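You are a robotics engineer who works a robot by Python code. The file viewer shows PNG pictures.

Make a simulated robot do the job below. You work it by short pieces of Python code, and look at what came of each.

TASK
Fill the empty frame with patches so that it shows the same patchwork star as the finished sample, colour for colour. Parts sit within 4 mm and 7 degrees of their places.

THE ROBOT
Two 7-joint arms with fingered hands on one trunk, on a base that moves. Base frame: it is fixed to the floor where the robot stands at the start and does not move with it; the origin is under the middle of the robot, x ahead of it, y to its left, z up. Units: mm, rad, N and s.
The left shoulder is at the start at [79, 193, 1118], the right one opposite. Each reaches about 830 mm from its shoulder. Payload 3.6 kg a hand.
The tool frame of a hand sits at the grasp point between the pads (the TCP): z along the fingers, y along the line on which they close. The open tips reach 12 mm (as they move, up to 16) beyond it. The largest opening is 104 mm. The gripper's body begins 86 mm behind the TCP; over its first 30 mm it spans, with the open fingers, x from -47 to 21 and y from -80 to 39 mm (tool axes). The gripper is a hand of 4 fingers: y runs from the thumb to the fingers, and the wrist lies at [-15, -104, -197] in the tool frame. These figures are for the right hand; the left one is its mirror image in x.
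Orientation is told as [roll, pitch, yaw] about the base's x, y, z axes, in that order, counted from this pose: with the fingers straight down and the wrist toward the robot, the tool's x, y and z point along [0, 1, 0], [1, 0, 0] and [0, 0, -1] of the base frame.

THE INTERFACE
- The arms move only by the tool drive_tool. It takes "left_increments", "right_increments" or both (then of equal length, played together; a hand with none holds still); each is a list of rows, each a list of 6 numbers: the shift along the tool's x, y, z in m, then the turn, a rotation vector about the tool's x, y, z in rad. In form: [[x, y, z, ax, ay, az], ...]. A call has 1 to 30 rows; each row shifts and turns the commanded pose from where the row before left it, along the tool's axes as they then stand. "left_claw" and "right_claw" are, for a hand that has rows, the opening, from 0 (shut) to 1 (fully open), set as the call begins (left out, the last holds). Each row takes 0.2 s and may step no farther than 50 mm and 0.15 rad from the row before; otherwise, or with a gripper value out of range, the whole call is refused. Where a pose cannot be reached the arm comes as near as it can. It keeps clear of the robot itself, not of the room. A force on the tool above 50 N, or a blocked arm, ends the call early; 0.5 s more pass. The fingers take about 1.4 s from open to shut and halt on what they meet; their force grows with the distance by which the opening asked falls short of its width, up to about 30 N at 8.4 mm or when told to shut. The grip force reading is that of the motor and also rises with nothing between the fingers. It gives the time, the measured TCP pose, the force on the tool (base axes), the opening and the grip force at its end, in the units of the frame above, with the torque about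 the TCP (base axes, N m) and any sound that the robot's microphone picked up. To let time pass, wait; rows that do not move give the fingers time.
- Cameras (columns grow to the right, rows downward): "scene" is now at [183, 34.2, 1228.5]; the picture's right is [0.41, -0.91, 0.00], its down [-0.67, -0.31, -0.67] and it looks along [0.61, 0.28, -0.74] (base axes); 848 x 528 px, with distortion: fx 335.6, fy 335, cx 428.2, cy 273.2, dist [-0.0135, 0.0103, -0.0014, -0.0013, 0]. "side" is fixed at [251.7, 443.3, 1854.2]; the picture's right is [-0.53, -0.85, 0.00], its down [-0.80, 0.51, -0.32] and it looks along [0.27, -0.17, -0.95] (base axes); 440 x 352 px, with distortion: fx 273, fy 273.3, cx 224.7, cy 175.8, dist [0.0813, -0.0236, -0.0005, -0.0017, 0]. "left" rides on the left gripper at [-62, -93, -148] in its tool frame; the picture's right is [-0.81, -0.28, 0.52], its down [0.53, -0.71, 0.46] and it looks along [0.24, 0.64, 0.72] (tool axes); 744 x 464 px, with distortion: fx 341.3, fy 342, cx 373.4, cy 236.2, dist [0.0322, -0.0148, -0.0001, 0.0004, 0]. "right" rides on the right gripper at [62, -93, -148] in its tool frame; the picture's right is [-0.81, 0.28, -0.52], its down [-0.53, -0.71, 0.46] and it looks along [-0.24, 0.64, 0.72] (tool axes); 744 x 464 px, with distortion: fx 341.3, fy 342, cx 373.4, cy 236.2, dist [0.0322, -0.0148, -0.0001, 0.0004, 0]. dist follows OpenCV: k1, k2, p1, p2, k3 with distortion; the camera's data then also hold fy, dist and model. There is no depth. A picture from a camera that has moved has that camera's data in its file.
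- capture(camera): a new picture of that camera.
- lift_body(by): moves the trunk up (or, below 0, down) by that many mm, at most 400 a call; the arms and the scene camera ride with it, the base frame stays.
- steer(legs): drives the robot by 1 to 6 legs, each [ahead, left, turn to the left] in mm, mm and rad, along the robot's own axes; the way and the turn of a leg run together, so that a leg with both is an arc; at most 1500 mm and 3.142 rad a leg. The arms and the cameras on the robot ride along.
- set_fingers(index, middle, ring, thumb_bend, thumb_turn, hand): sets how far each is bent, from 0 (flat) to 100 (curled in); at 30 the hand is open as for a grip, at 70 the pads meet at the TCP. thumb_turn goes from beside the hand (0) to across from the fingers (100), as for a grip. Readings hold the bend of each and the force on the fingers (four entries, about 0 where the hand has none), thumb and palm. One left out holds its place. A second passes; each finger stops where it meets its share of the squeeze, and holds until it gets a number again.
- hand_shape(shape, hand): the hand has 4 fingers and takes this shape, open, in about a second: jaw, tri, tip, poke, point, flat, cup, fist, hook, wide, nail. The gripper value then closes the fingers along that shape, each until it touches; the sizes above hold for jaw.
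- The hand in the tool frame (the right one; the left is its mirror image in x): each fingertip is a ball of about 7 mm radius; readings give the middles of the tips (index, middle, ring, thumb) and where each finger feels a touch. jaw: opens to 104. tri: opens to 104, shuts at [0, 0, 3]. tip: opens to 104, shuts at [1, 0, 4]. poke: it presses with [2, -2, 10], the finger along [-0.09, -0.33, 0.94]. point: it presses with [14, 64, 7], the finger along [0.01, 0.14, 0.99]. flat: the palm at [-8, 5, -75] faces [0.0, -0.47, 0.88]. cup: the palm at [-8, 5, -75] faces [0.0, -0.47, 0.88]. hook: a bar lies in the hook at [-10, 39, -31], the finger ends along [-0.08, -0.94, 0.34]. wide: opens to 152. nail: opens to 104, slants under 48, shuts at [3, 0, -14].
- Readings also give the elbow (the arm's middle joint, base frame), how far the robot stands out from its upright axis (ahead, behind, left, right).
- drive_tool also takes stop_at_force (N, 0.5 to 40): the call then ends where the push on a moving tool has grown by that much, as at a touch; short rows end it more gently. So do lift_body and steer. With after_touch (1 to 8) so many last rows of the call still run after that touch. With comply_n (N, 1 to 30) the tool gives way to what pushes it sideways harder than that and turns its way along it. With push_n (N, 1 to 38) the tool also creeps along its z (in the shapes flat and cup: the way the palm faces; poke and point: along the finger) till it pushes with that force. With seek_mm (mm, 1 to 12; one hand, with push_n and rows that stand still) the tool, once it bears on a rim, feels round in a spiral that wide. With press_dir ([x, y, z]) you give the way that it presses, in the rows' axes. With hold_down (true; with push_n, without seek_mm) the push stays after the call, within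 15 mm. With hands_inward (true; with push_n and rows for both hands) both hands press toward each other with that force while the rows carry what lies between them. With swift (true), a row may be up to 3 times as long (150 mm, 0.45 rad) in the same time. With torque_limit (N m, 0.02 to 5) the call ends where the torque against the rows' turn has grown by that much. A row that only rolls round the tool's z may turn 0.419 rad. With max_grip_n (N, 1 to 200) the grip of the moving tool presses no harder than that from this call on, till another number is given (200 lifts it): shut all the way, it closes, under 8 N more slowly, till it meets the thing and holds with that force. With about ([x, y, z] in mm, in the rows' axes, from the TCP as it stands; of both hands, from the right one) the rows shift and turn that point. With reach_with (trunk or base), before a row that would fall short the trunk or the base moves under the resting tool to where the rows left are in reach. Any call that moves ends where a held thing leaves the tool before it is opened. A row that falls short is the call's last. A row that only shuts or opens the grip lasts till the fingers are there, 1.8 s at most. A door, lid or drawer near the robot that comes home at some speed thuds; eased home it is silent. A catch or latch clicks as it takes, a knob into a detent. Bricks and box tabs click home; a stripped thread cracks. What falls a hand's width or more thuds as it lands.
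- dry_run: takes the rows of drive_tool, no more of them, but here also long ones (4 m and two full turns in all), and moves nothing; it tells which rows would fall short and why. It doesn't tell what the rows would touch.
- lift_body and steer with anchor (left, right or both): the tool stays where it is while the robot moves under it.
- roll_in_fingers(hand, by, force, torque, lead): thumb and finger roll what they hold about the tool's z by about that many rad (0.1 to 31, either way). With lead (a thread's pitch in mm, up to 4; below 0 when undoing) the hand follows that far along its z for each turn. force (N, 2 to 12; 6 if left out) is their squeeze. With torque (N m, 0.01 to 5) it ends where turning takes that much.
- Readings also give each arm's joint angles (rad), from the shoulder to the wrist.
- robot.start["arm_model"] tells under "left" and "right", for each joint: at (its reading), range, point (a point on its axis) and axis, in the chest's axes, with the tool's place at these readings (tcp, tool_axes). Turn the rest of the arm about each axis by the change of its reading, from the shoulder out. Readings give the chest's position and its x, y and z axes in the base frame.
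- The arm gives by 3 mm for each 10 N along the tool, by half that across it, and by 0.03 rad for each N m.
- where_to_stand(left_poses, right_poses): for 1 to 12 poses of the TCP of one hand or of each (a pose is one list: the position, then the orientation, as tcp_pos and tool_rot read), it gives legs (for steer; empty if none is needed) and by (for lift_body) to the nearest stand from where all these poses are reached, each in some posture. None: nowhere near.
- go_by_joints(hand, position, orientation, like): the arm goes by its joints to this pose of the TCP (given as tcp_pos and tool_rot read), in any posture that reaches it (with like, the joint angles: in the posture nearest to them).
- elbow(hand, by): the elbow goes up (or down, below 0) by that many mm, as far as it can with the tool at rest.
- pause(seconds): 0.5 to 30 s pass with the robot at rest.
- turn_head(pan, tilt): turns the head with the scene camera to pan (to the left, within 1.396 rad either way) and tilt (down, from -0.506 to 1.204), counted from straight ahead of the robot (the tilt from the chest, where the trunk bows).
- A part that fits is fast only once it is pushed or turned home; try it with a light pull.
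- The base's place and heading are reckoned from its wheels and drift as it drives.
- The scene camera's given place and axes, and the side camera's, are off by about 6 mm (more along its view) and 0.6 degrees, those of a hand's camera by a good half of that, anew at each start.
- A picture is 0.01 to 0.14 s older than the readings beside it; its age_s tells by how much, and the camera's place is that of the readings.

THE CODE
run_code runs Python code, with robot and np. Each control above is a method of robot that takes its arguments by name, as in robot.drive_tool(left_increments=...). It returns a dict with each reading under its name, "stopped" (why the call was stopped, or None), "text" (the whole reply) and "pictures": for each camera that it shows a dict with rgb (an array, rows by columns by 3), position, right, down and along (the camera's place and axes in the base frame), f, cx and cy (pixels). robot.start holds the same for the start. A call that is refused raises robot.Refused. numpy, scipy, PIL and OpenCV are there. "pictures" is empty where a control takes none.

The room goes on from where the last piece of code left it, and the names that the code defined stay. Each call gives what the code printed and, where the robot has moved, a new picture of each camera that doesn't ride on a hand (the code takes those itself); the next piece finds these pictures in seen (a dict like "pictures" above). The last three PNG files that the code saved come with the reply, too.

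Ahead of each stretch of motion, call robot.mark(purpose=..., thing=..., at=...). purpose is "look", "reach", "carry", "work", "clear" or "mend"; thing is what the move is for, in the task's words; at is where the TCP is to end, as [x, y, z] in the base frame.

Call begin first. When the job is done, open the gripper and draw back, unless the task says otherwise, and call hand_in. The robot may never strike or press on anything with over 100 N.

Request:
begin()

```text
The code runs in /workdir/runs/start0.
time: 0.0
left_tcp_pos: [423.8, 326.4, 1124.2]
left_tool_rot: [-0.001, -0.002, -0.001]
left_ft_force: [-0.7, 0.5, 0.3]
left_ft_torque: [-0.01, 0.01, 0.01]
left_finger_gap: 103.6
left_grip_force: 0.1
left_shape: jaw
left_bend: [30.0, 30.0, 30.0, 30.0, 97.0]
left_finger forces: [0.0, 0.2, 0.0, 0.1, 0.0, 0.0]
left_fingertips: [[-6.2, 58.0, 2.7], [10.8, 59.9, 4.3], [28.1, 59.5, -0.8], [-0.3, -59.2, 1.8]]
left_joint angles: [0.641, 1.827, 0.494, 2.107, 1.721, -1.396, 0.651]
left_elbow: [96.7, 490.4, 1214.2]
right_tcp_pos: [417.6, -36.9, 1141.4]
right_tool_rot: [0.0, 0.0, 0.0]
right_ft_force: [0.1, -0.1, 0.2]
right_ft_torque: [0.0, 0.02, 0.0]
right_finger_gap: 103.9
right_grip_force: 0.0
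right_shape: jaw
right_bend: [30.0, 30.0, 30.0, 30.0, 97.0]
right_finger forces: [0.0, 0.0, 0.0, 0.0, 0.0, 0.0]
right_fingertips: [[6.5, 58.2, 3.4], [-11.3, 58.4, 4.0], [-27.2, 59.5, -0.2], [-0.4, -58.7, 2.2]]
right_joint angles: [2.498, 0.503, -1.148, 2.089, -1.642, 1.936, -1.62]
right_elbow: [341.6, -319.8, 1233.5]
trunk travel left (down, up): [-350.0, 186.0]
robot x, y, heading: [2.1, -1.7, -0.004]
stands out: [499.0, 273.0, 564.0, 389.0]
chest position: [61.8, 0.2, 1127.5]
chest axes: [[0.8515, 0.0, -0.5243], [0.0, 1.0, 0.0], [0.5243, 0.0, 0.8515]]
head pan, tilt: [0.424, 0.834]
at 0 s; pictures: scene, side
```

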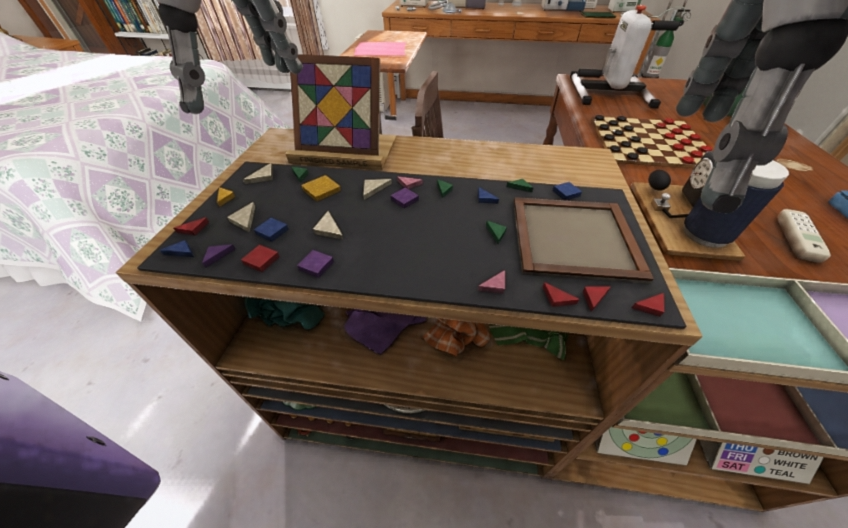

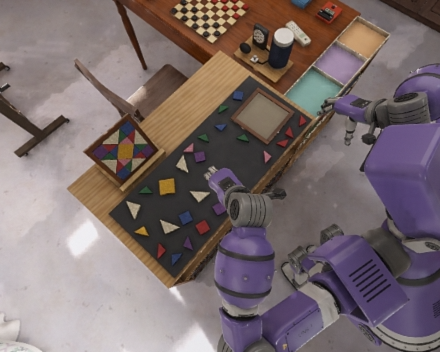

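```python
from PIL import Image
import cv2
print(robot.start.keys())
for k,v in robot.start.items():
    if k not in('pictures','text'): print(k,v)
P=robot.start['pictures']
for c in P:
    print(c,{k:v for k,v in P[c].items() if k!='rgb'})
s=P['scene']['rgb']
def up(img,box,k,name):
    x0,y0,x1,y1=box
    im=cv2.resize(np.ascontiguousarray(img[y0:y1,x0:x1]),None,fx=k,fy=k,interpolation=cv2.INTER_CUBIC)
    Image.fromarray(im).save(name)
up(s,(270,40,410,180),7,'a.png')
up(s,(120,140,440,300),5,'b.png')
up(s,(400,160,720,340),5,'c.png')
```

```text
dict_keys(['stopped', 'text', 'time', 'left_tcp_pos', 'left_tool_rot', 'left_ft_force', 'left_ft_torque', 'left_finger_gap', 'left_grip_force', 'left_shape', 'left_bend', 'left_finger forces', 'left_fingertips', 'left_joint angles', 'left_elbow', 'right_tcp_pos', 'right_tool_rot', 'right_ft_force', 'right_ft_torque', 'right_finger_gap', 'right_grip_force', 'right_shape', 'right_bend', 'right_finger forces', 'right_fingertips', 'right_joint angles', 'right_elbow', 'trunk travel left (down, up)', 'robot x, y, heading', 'stands out', 'chest position', 'chest axes', 'head pan, tilt', 'pictures', 'arm_model'])
stopped None
time 0.0
left_tcp_pos [423.8, 326.4, 1124.2]
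left_tool_rot [-0.001, -0.002, -0.001]
left_ft_force [-0.7, 0.5, 0.3]
left_ft_torque [-0.01, 0.01, 0.01]
left_finger_gap 103.6
left_grip_force 0.1
left_shape jaw
left_bend [30.0, 30.0, 30.0, 30.0, 97.0]
left_finger forces [0.0, 0.2, 0.0, 0.1, 0.0, 0.0]
left_fingertips [[-6.2, 58.0, 2.7], [10.8, 59.9, 4.3], [28.1, 59.5, -0.8], [-0.3, -59.2, 1.8]]
left_joint angles [0.641, 1.827, 0.494, 2.107, 1.721, -1.396, 0.651]
left_elbow [96.7, 490.4, 1214.2]
right_tcp_pos [417.6, -36.9, 1141.4]
right_tool_rot [0.0, 0.0, 0.0]
right_ft_force [0.1, -0.1, 0.2]
right_ft_torque [0.0, 0.02, 0.0]
right_finger_gap 103.9
right_grip_force 0.0
right_shape jaw
right_bend [30.0, 30.0, 30.0, 30.0, 97.0]
right_finger forces [0.0, 0.0, 0.0, 0.0, 0.0, 0.0]
right_fingertips [[6.5, 58.2, 3.4], [-11.3, 58.4, 4.0], [-27.2, 59.5, -0.2], [-0.4, -58.7, 2.2]]
right_joint angles [2.498, 0.503, -1.148, 2.089, -1.642, 1.936, -1.62]
right_elbow [341.6, -319.8, 1233.5]
trunk travel left (down, up) [-350.0, 186.0]
robot x, y, heading [2.1, -1.7, -0.004]
stands out [499.0, 273.0, 564.0, 389.0]
chest position [61.8, 0.2, 1127.5]
chest axes [[0.8515, 0.0, -0.5243], [0.0, 1.0, 0.0], [0.5243, 0.0, 0.8515]]
head pan, tilt [0.424, 0.834]
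arm_model {'left': {'at': [0.64106, 1.82684, 0.49445, 2.10574, 1.7202, -1.39539, 0.65101], 'range': [[-1.15192, 2.96706], [-0.40143, 2.56563], [-2.56563, 2.56563], [0.03491, 2.51327], [-2.86234, 2.86234], [-2.00713, 2.00713], [-3.00197, 3.00197]], 'point': [[20.0, 124.6, 0.0], [20.0, 192.6, 0.0], [5.8, 283.2, 19.0], [-14.7, 490.9, 89.4], [29.2, 458.4, 169.2], [116.9, 341.6, 299.6], [168.1, 341.6, 279.5]], 'axis': [[0.0, -1.0, 0.0], [0.8015, 0.0, 0.598], [0.1515, -0.9674, -0.203], [0.8896, 0.223, -0.3987], [-0.4479, 0.5967, -0.6659], [-0.2208, -0.7955, -0.5643], [-0.9312, 0.0, 0.3644]], 'slides': [False, False, False, False, False, False, False], 'tcp': [309.3, 326.6, 186.4], 'tool_axes': [[0.0, 1.0, -0.0001], [0.8515, 0.0001, 0.5244], [0.5244, 0.0, -0.8515]]}, 'right': {'at': [2.49669, 0.50318, -1.1486, 2.08951, -1.6427, 1.9354, -1.61897], 'range': [[-1.15192, 2.96706], [-0.40143, 2.56563], [-2.56563, 2.56563], [0.03491, 2.51327], [-2.86234, 2.86234], [-2.00713, 2.00713], [-3.00197, 3.00197]], 'point': [[20.0, -124.6, 0.0], [20.0, -192.6, 0.0], [69.3, -237.7, 65.5], [182.5, -319.8, 235.9], [165.8, -234.4, 278.1], [103.9, -51.7, 311.8], [155.1, -51.7, 291.7]], 'axis': [[0.0, -1.0, 0.0], [0.7992, 0.0, -0.6011], [0.5266, -0.4822, 0.7001], [-0.8478, -0.3589, 0.3904], [-0.3158, 0.9331, 0.172], [-0.364, 0.0483, -0.9301], [0.9312, 0.0002, -0.3644]], 'slides': [False, False, False, False, False, False, False], 'tcp': [296.3, -36.6, 198.6], 'tool_axes': [[-0.0001, 1.0, 0.0003], [0.8515, 0.0, 0.5244], [0.5244, 0.0003, -0.8515]]}}
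scene {'position': array([ 183. ,   34.2, 1228.5]), 'right': array([ 0.4122, -0.9111,  0.    ]), 'down': array([-0.6746, -0.3052, -0.6721]), 'along': array([ 0.6123,  0.2771, -0.7405]), 'f': 335.6, 'cx': 428.2, 'cy': 273.2, 'fy': 335.0, 'dist': array([-0.0135,  0.0103, -0.0014, -0.0013,  0.    ]), 'model': 'radial', 'age_s': 0.096}
right {'position': array([ 326. ,   24.9, 1287.4]), 'right': array([ 0.2759, -0.8105,  0.5168]), 'down': array([-0.7138, -0.5328, -0.4546]), 'along': array([ 0.6438, -0.2434, -0.7255]), 'f': 341.3, 'cx': 373.4, 'cy': 236.2, 'fy': 342.0, 'dist': array([ 0.0322, -0.0148, -0.0001,  0.0004,  0.    ]), 'model': 'radial', 'age_s': 0.112}
left {'position': array([ 330.6,  264.8, 1272.1]), 'right': array([-0.2752, -0.8104, -0.5172]), 'down': array([-0.7137,  0.5326, -0.4549]), 'along': array([ 0.6442,  0.2439, -0.725 ]), 'f': 341.3, 'cx': 373.4, 'cy': 236.2, 'fy': 342.0, 'dist': array([ 0.0322, -0.0148, -0.0001,  0.0004,  0.    ]), 'model': 'radial', 'age_s': 0.107}
side {'position': array([ 251.7,  443.3, 1854.2]), 'right': array([-0.5346, -0.8451,  0.    ]), 'down': array([-0.8005,  0.5064, -0.3204]), 'along': array([ 0.2708, -0.1713, -0.9473]), 'f': 273.0, 'cx': 224.7, 'cy': 175.8, 'fy': 273.3, 'dist': array([ 0.0813, -0.0236, -0.0005, -0.0017,  0.    ]), 'model': 'radial', 'age_s': 0.109}
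at 0 s; pictures: a.png, b.png, c.png
```

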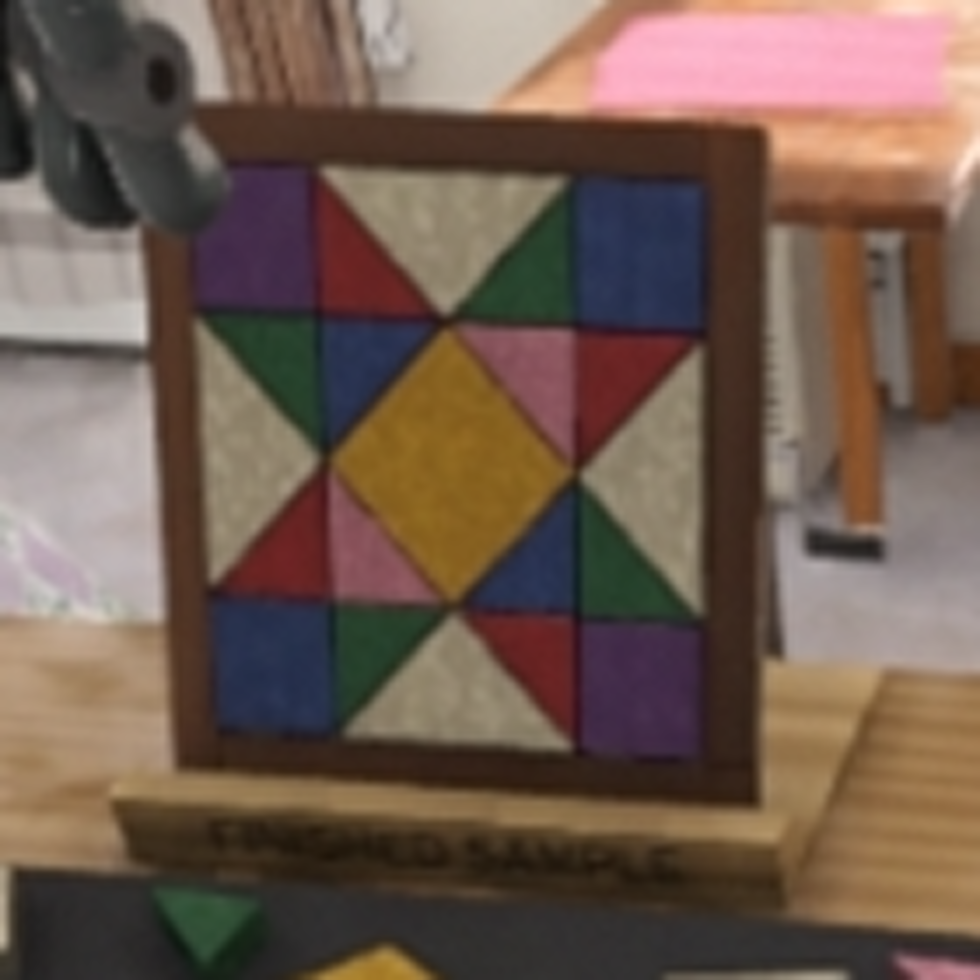

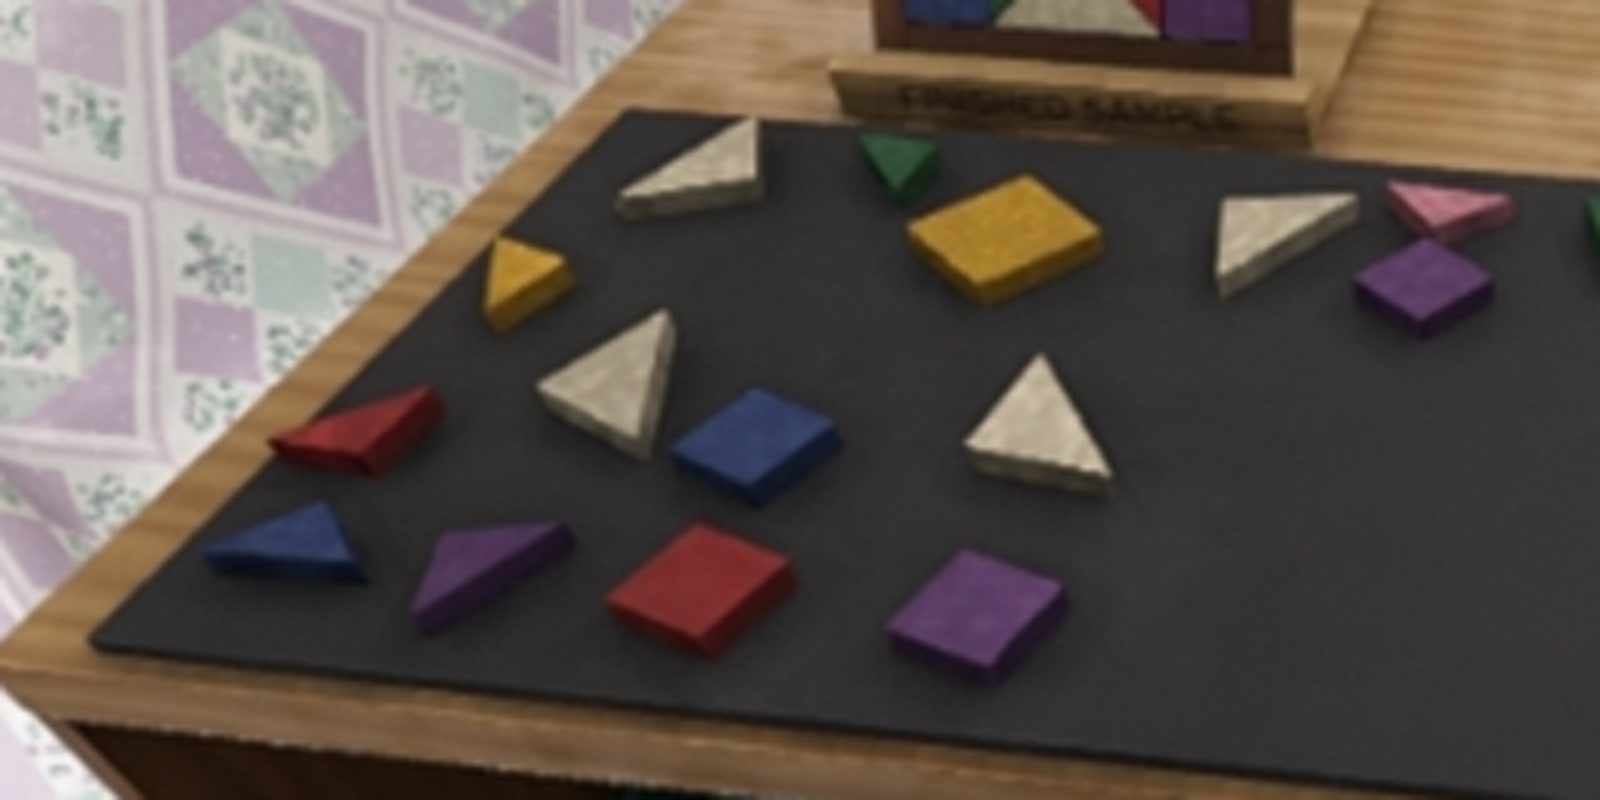

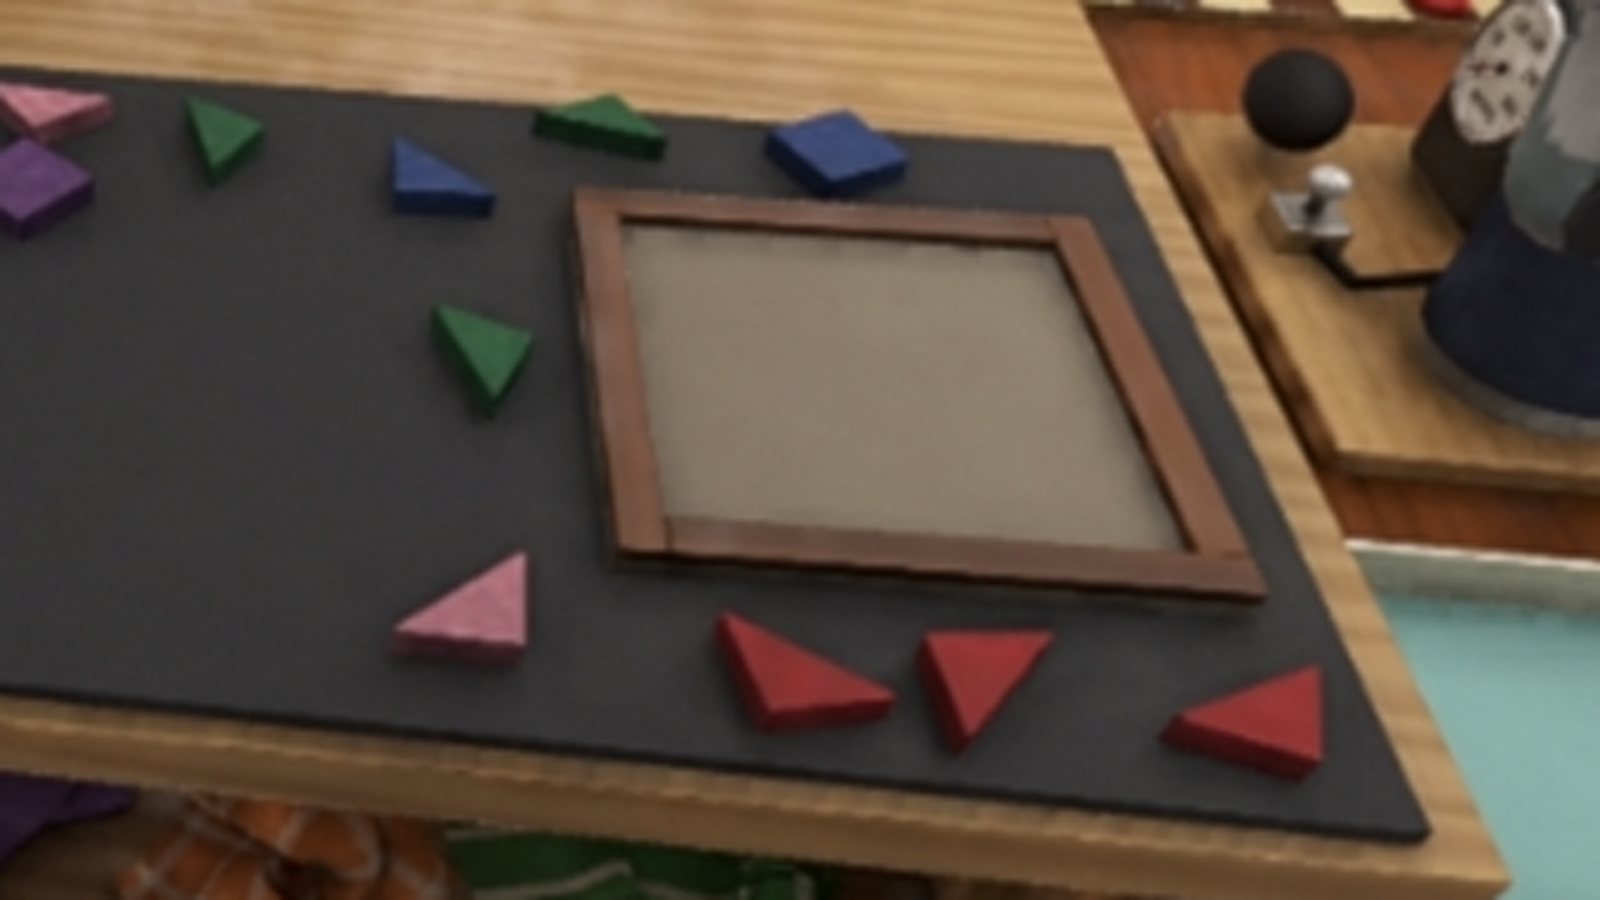

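```python
up(P['left']['rgb'],(0,0,744,464),2,'a.png')
up(P['right']['rgb'],(0,0,744,464),2,'b.png')
up(P['side']['rgb'],(60,30,340,300),5,'c.png')
```

```text
at 0 s; pictures: a.png, b.png, c.png
```

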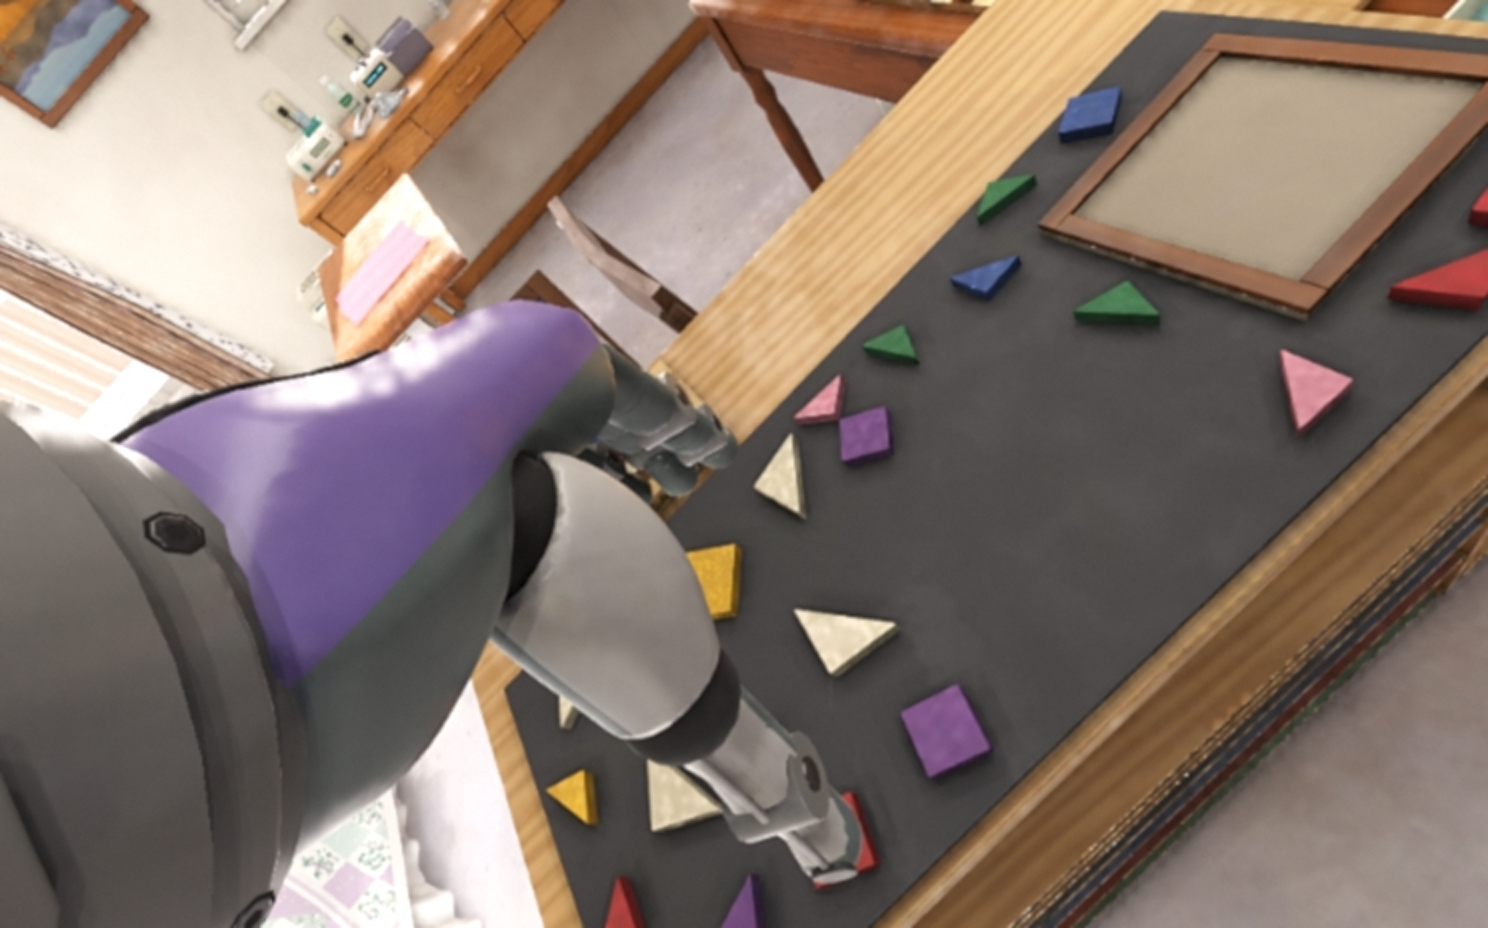

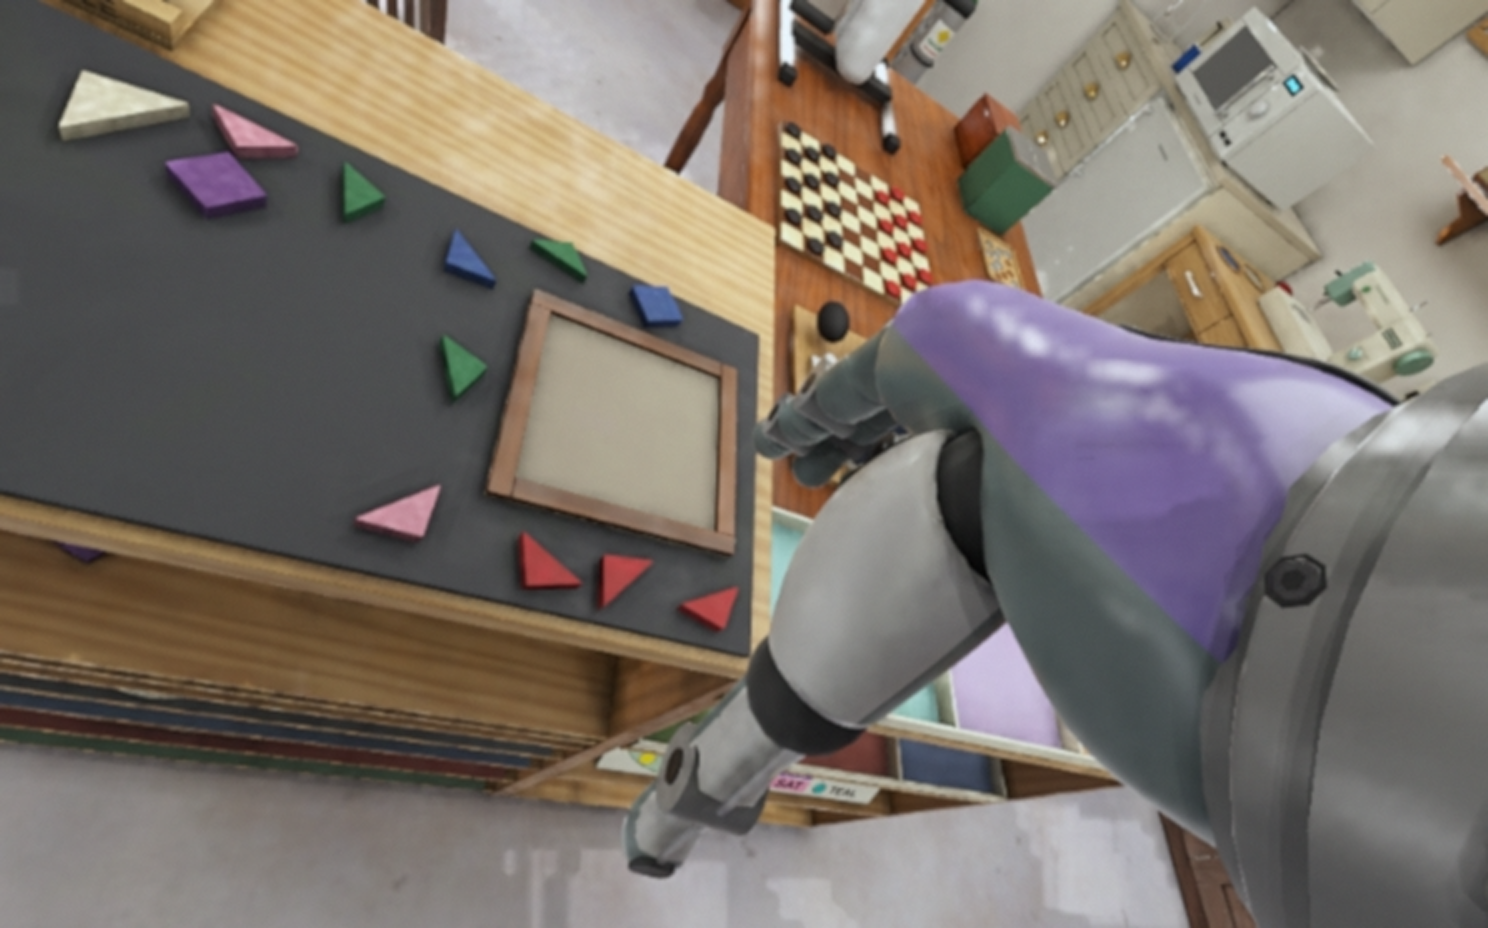

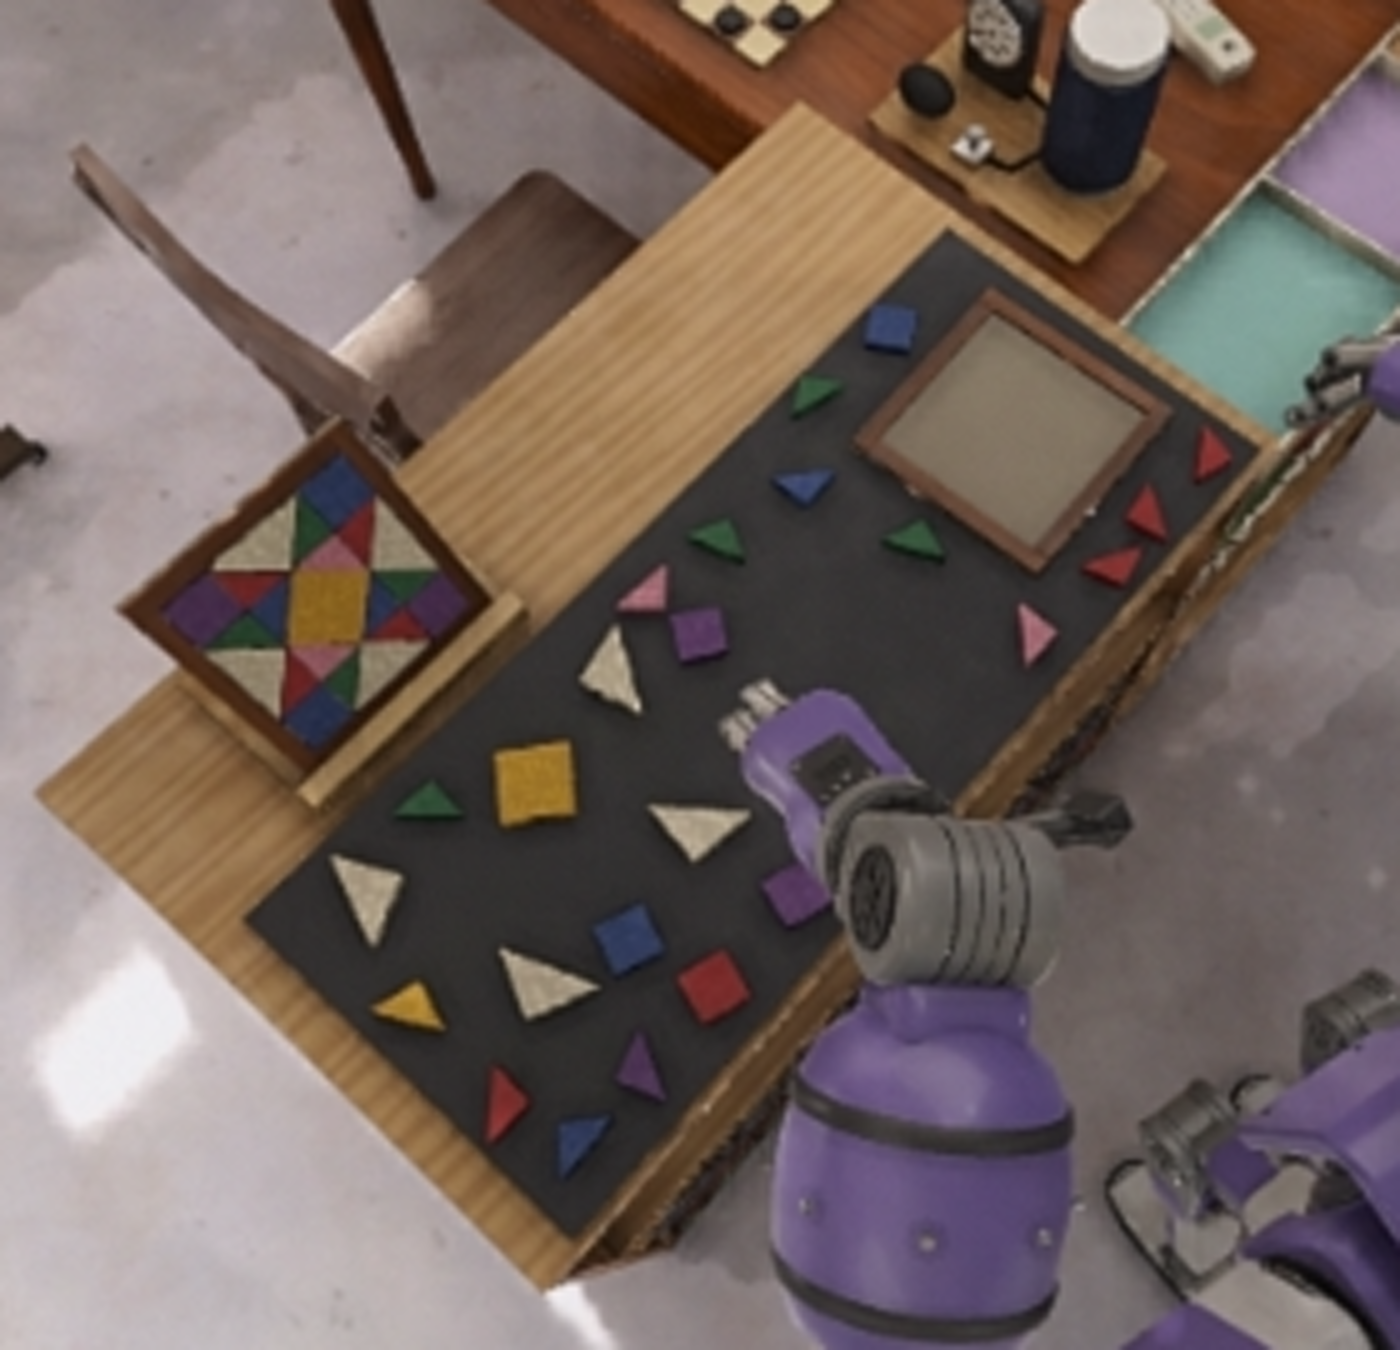

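```python
from scipy.optimize import least_squares
from scipy.spatial.transform import Rotation as Rot
np.set_printoptions(precision=2,suppress=True,linewidth=160)
def camR(c): 
    R=np.array([c['right'],c['down'],c['along']],float)
    u,_,vt=np.linalg.svd(R); return u@vt
def proj(c,X):
    X=np.atleast_2d(np.asarray(X,float))
    q=(X-c['position'])@camR(c).T
    x=q[:,0]/q[:,2];y=q[:,1]/q[:,2]
    k1,k2,p1,p2,k3=c['dist'];r2=x*x+y*y
    d=1+k1*r2+k2*r2*r2+k3*r2**3
    xd=x*d+2*p1*x*y+p2*(r2+2*x*x);yd=y*d+p1*(r2+2*y*y)+2*p2*x*y
    return np.stack([c['f']*xd+c['cx'],c['fy']*yd+c['cy']],1)
def ray(c,uv):
    uv=np.atleast_2d(np.asarray(uv,float))
    K=np.array([[c['f'],0,c['cx']],[0,c['fy'],c['cy']],[0,0,1]])
    n=cv2.undistortPointsIter(uv.reshape(-1,1,2),K,np.array(c['dist']),None,None,(3,50,1e-9)).reshape(-1,2)
    d=np.c_[n,np.ones(len(n))]@camR(c)
    return d/np.linalg.norm(d,axis=1)[:,None]
def onz(c,uv,z):
    d=ray(c,uv);t=(z-c['position'][2])/d[:,2]
    return c['position']+d*t[:,None]
def tri(obs):
    A=np.zeros((3,3));b=np.zeros(3)
    for c,uv in obs:
        d=ray(c,uv)[0];M=np.eye(3)-np.outer(d,d);A+=M;b+=M@c['position']
    X=np.linalg.solve(A,b)
    return X,[np.round(proj(c,X)[0]-uv,1) for c,uv in obs]
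def un(p,x0,y0,k): return np.array([x0+(p[0]+.5)/k-.5,y0+(p[1]+.5)/k-.5])
sc=[(575,188),(1087,217),(1266,594),(615,548)]
ri=[(535,290),(737,367),(733,548),(487,488)]
le=[(1040,224),(1215,35),None,(1308,310)]
si=[(855,441),(991,289),(1170,410),(1037,570)]
FC=[]
for i in range(4):
    o=[(P['scene'],un(sc[i],400,160,5)),(P['right'],un(ri[i],0,0,2)),(P['side'],un(si[i],60,30,5))]
    if le[i]: o.append((P['left'],un(le[i],0,0,2)))
    X,r=tri(o);FC.append(X);print(X,r)
FC=np.array(FC)
print([np.linalg.norm(FC[i]-FC[(i+1)%4]) for i in range(4)])
```

```text
[742.13 107.58 856.77] [array([-0.5, -2.6]), array([-0.8,  2.3]), array([-0.7, -0.7]), array([3.1, 1.2])]
[803.85 -71.65 857.21] [array([-0.8, -3. ]), array([-1.3,  2.9]), array([-0.5, -1.1]), array([3. , 0.8])]
[ 626.72 -133.66  853.01] [array([-2.1, -2.6]), array([-1. ,  4.5]), array([-0.1, -1. ])]
[565.59  47.49 853.14] [array([ 0.1, -2.4]), array([-0.3,  3.1]), array([-0.9, -0.4]), array([2.8, 1.2])]
[np.float64(189.55378966586647), np.float64(187.7111134677103), np.float64(191.1849346598747), np.float64(186.52287843057758)]
at 0 s; pictures: none, as the robot has not moved
```

```python
def topview(c,z,xr,yr,res):
    # image: up = +x, left = +y
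    xs=np.arange(xr[1],xr[0],-res);ys=np.arange(yr[1],yr[0],-res)
    Y,X=np.meshgrid(ys,xs)
    pts=np.c_[X.ravel(),Y.ravel(),np.full(X.size,z)]
    uv=proj(c,pts)
    q=(pts-c['position'])@camR(c).T
    bad=(q[:,2]<1)|(np.hypot(q[:,0],q[:,1])/np.maximum(q[:,2],1e-6)>1.7)
    uv[bad]=-10
    uv=uv.astype(np.float32).reshape(X.shape+(2,))
    return cv2.remap(np.ascontiguousarray(c['rgb']),uv[...,0],uv[...,1],cv2.INTER_CUBIC)
def grid(im,xr,yr,res,step=50):
    im=im.copy()
    for x in range(int(np.ceil(xr[0]/step))*step,int(xr[1]),step):
        v=int(round((xr[1]-x)/res));cv2.line(im,(0,v),(12,v),(255,255,0),1);cv2.putText(im,str(x),(14,v+4),0,.45,(255,255,0),1)
        for y in range(int(np.ceil(yr[0]/step))*step,int(yr[1]),step):
            u=int(round((yr[1]-y)/res));cv2.drawMarker(im,(u,v),(0,255,255),cv2.MARKER_CROSS,6,1)
    for y in range(int(np.ceil(yr[0]/step))*step,int(yr[1]),step):
        u=int(round((yr[1]-y)/res));cv2.putText(im,str(y),(u-14,14),0,.45,(255,255,0),1)
    return im
def save(im,n): Image.fromarray(im).save(n)
xr=(250,920);yr=(-220,780)
for n,c in (('a.png','scene'),('b.png','side'),('c.png','left')):
    save(grid(topview(P[c],856,xr,yr,.6),xr,yr,.6),n)
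```

```text
at 0 s; pictures: a.png, b.png, c.png
```

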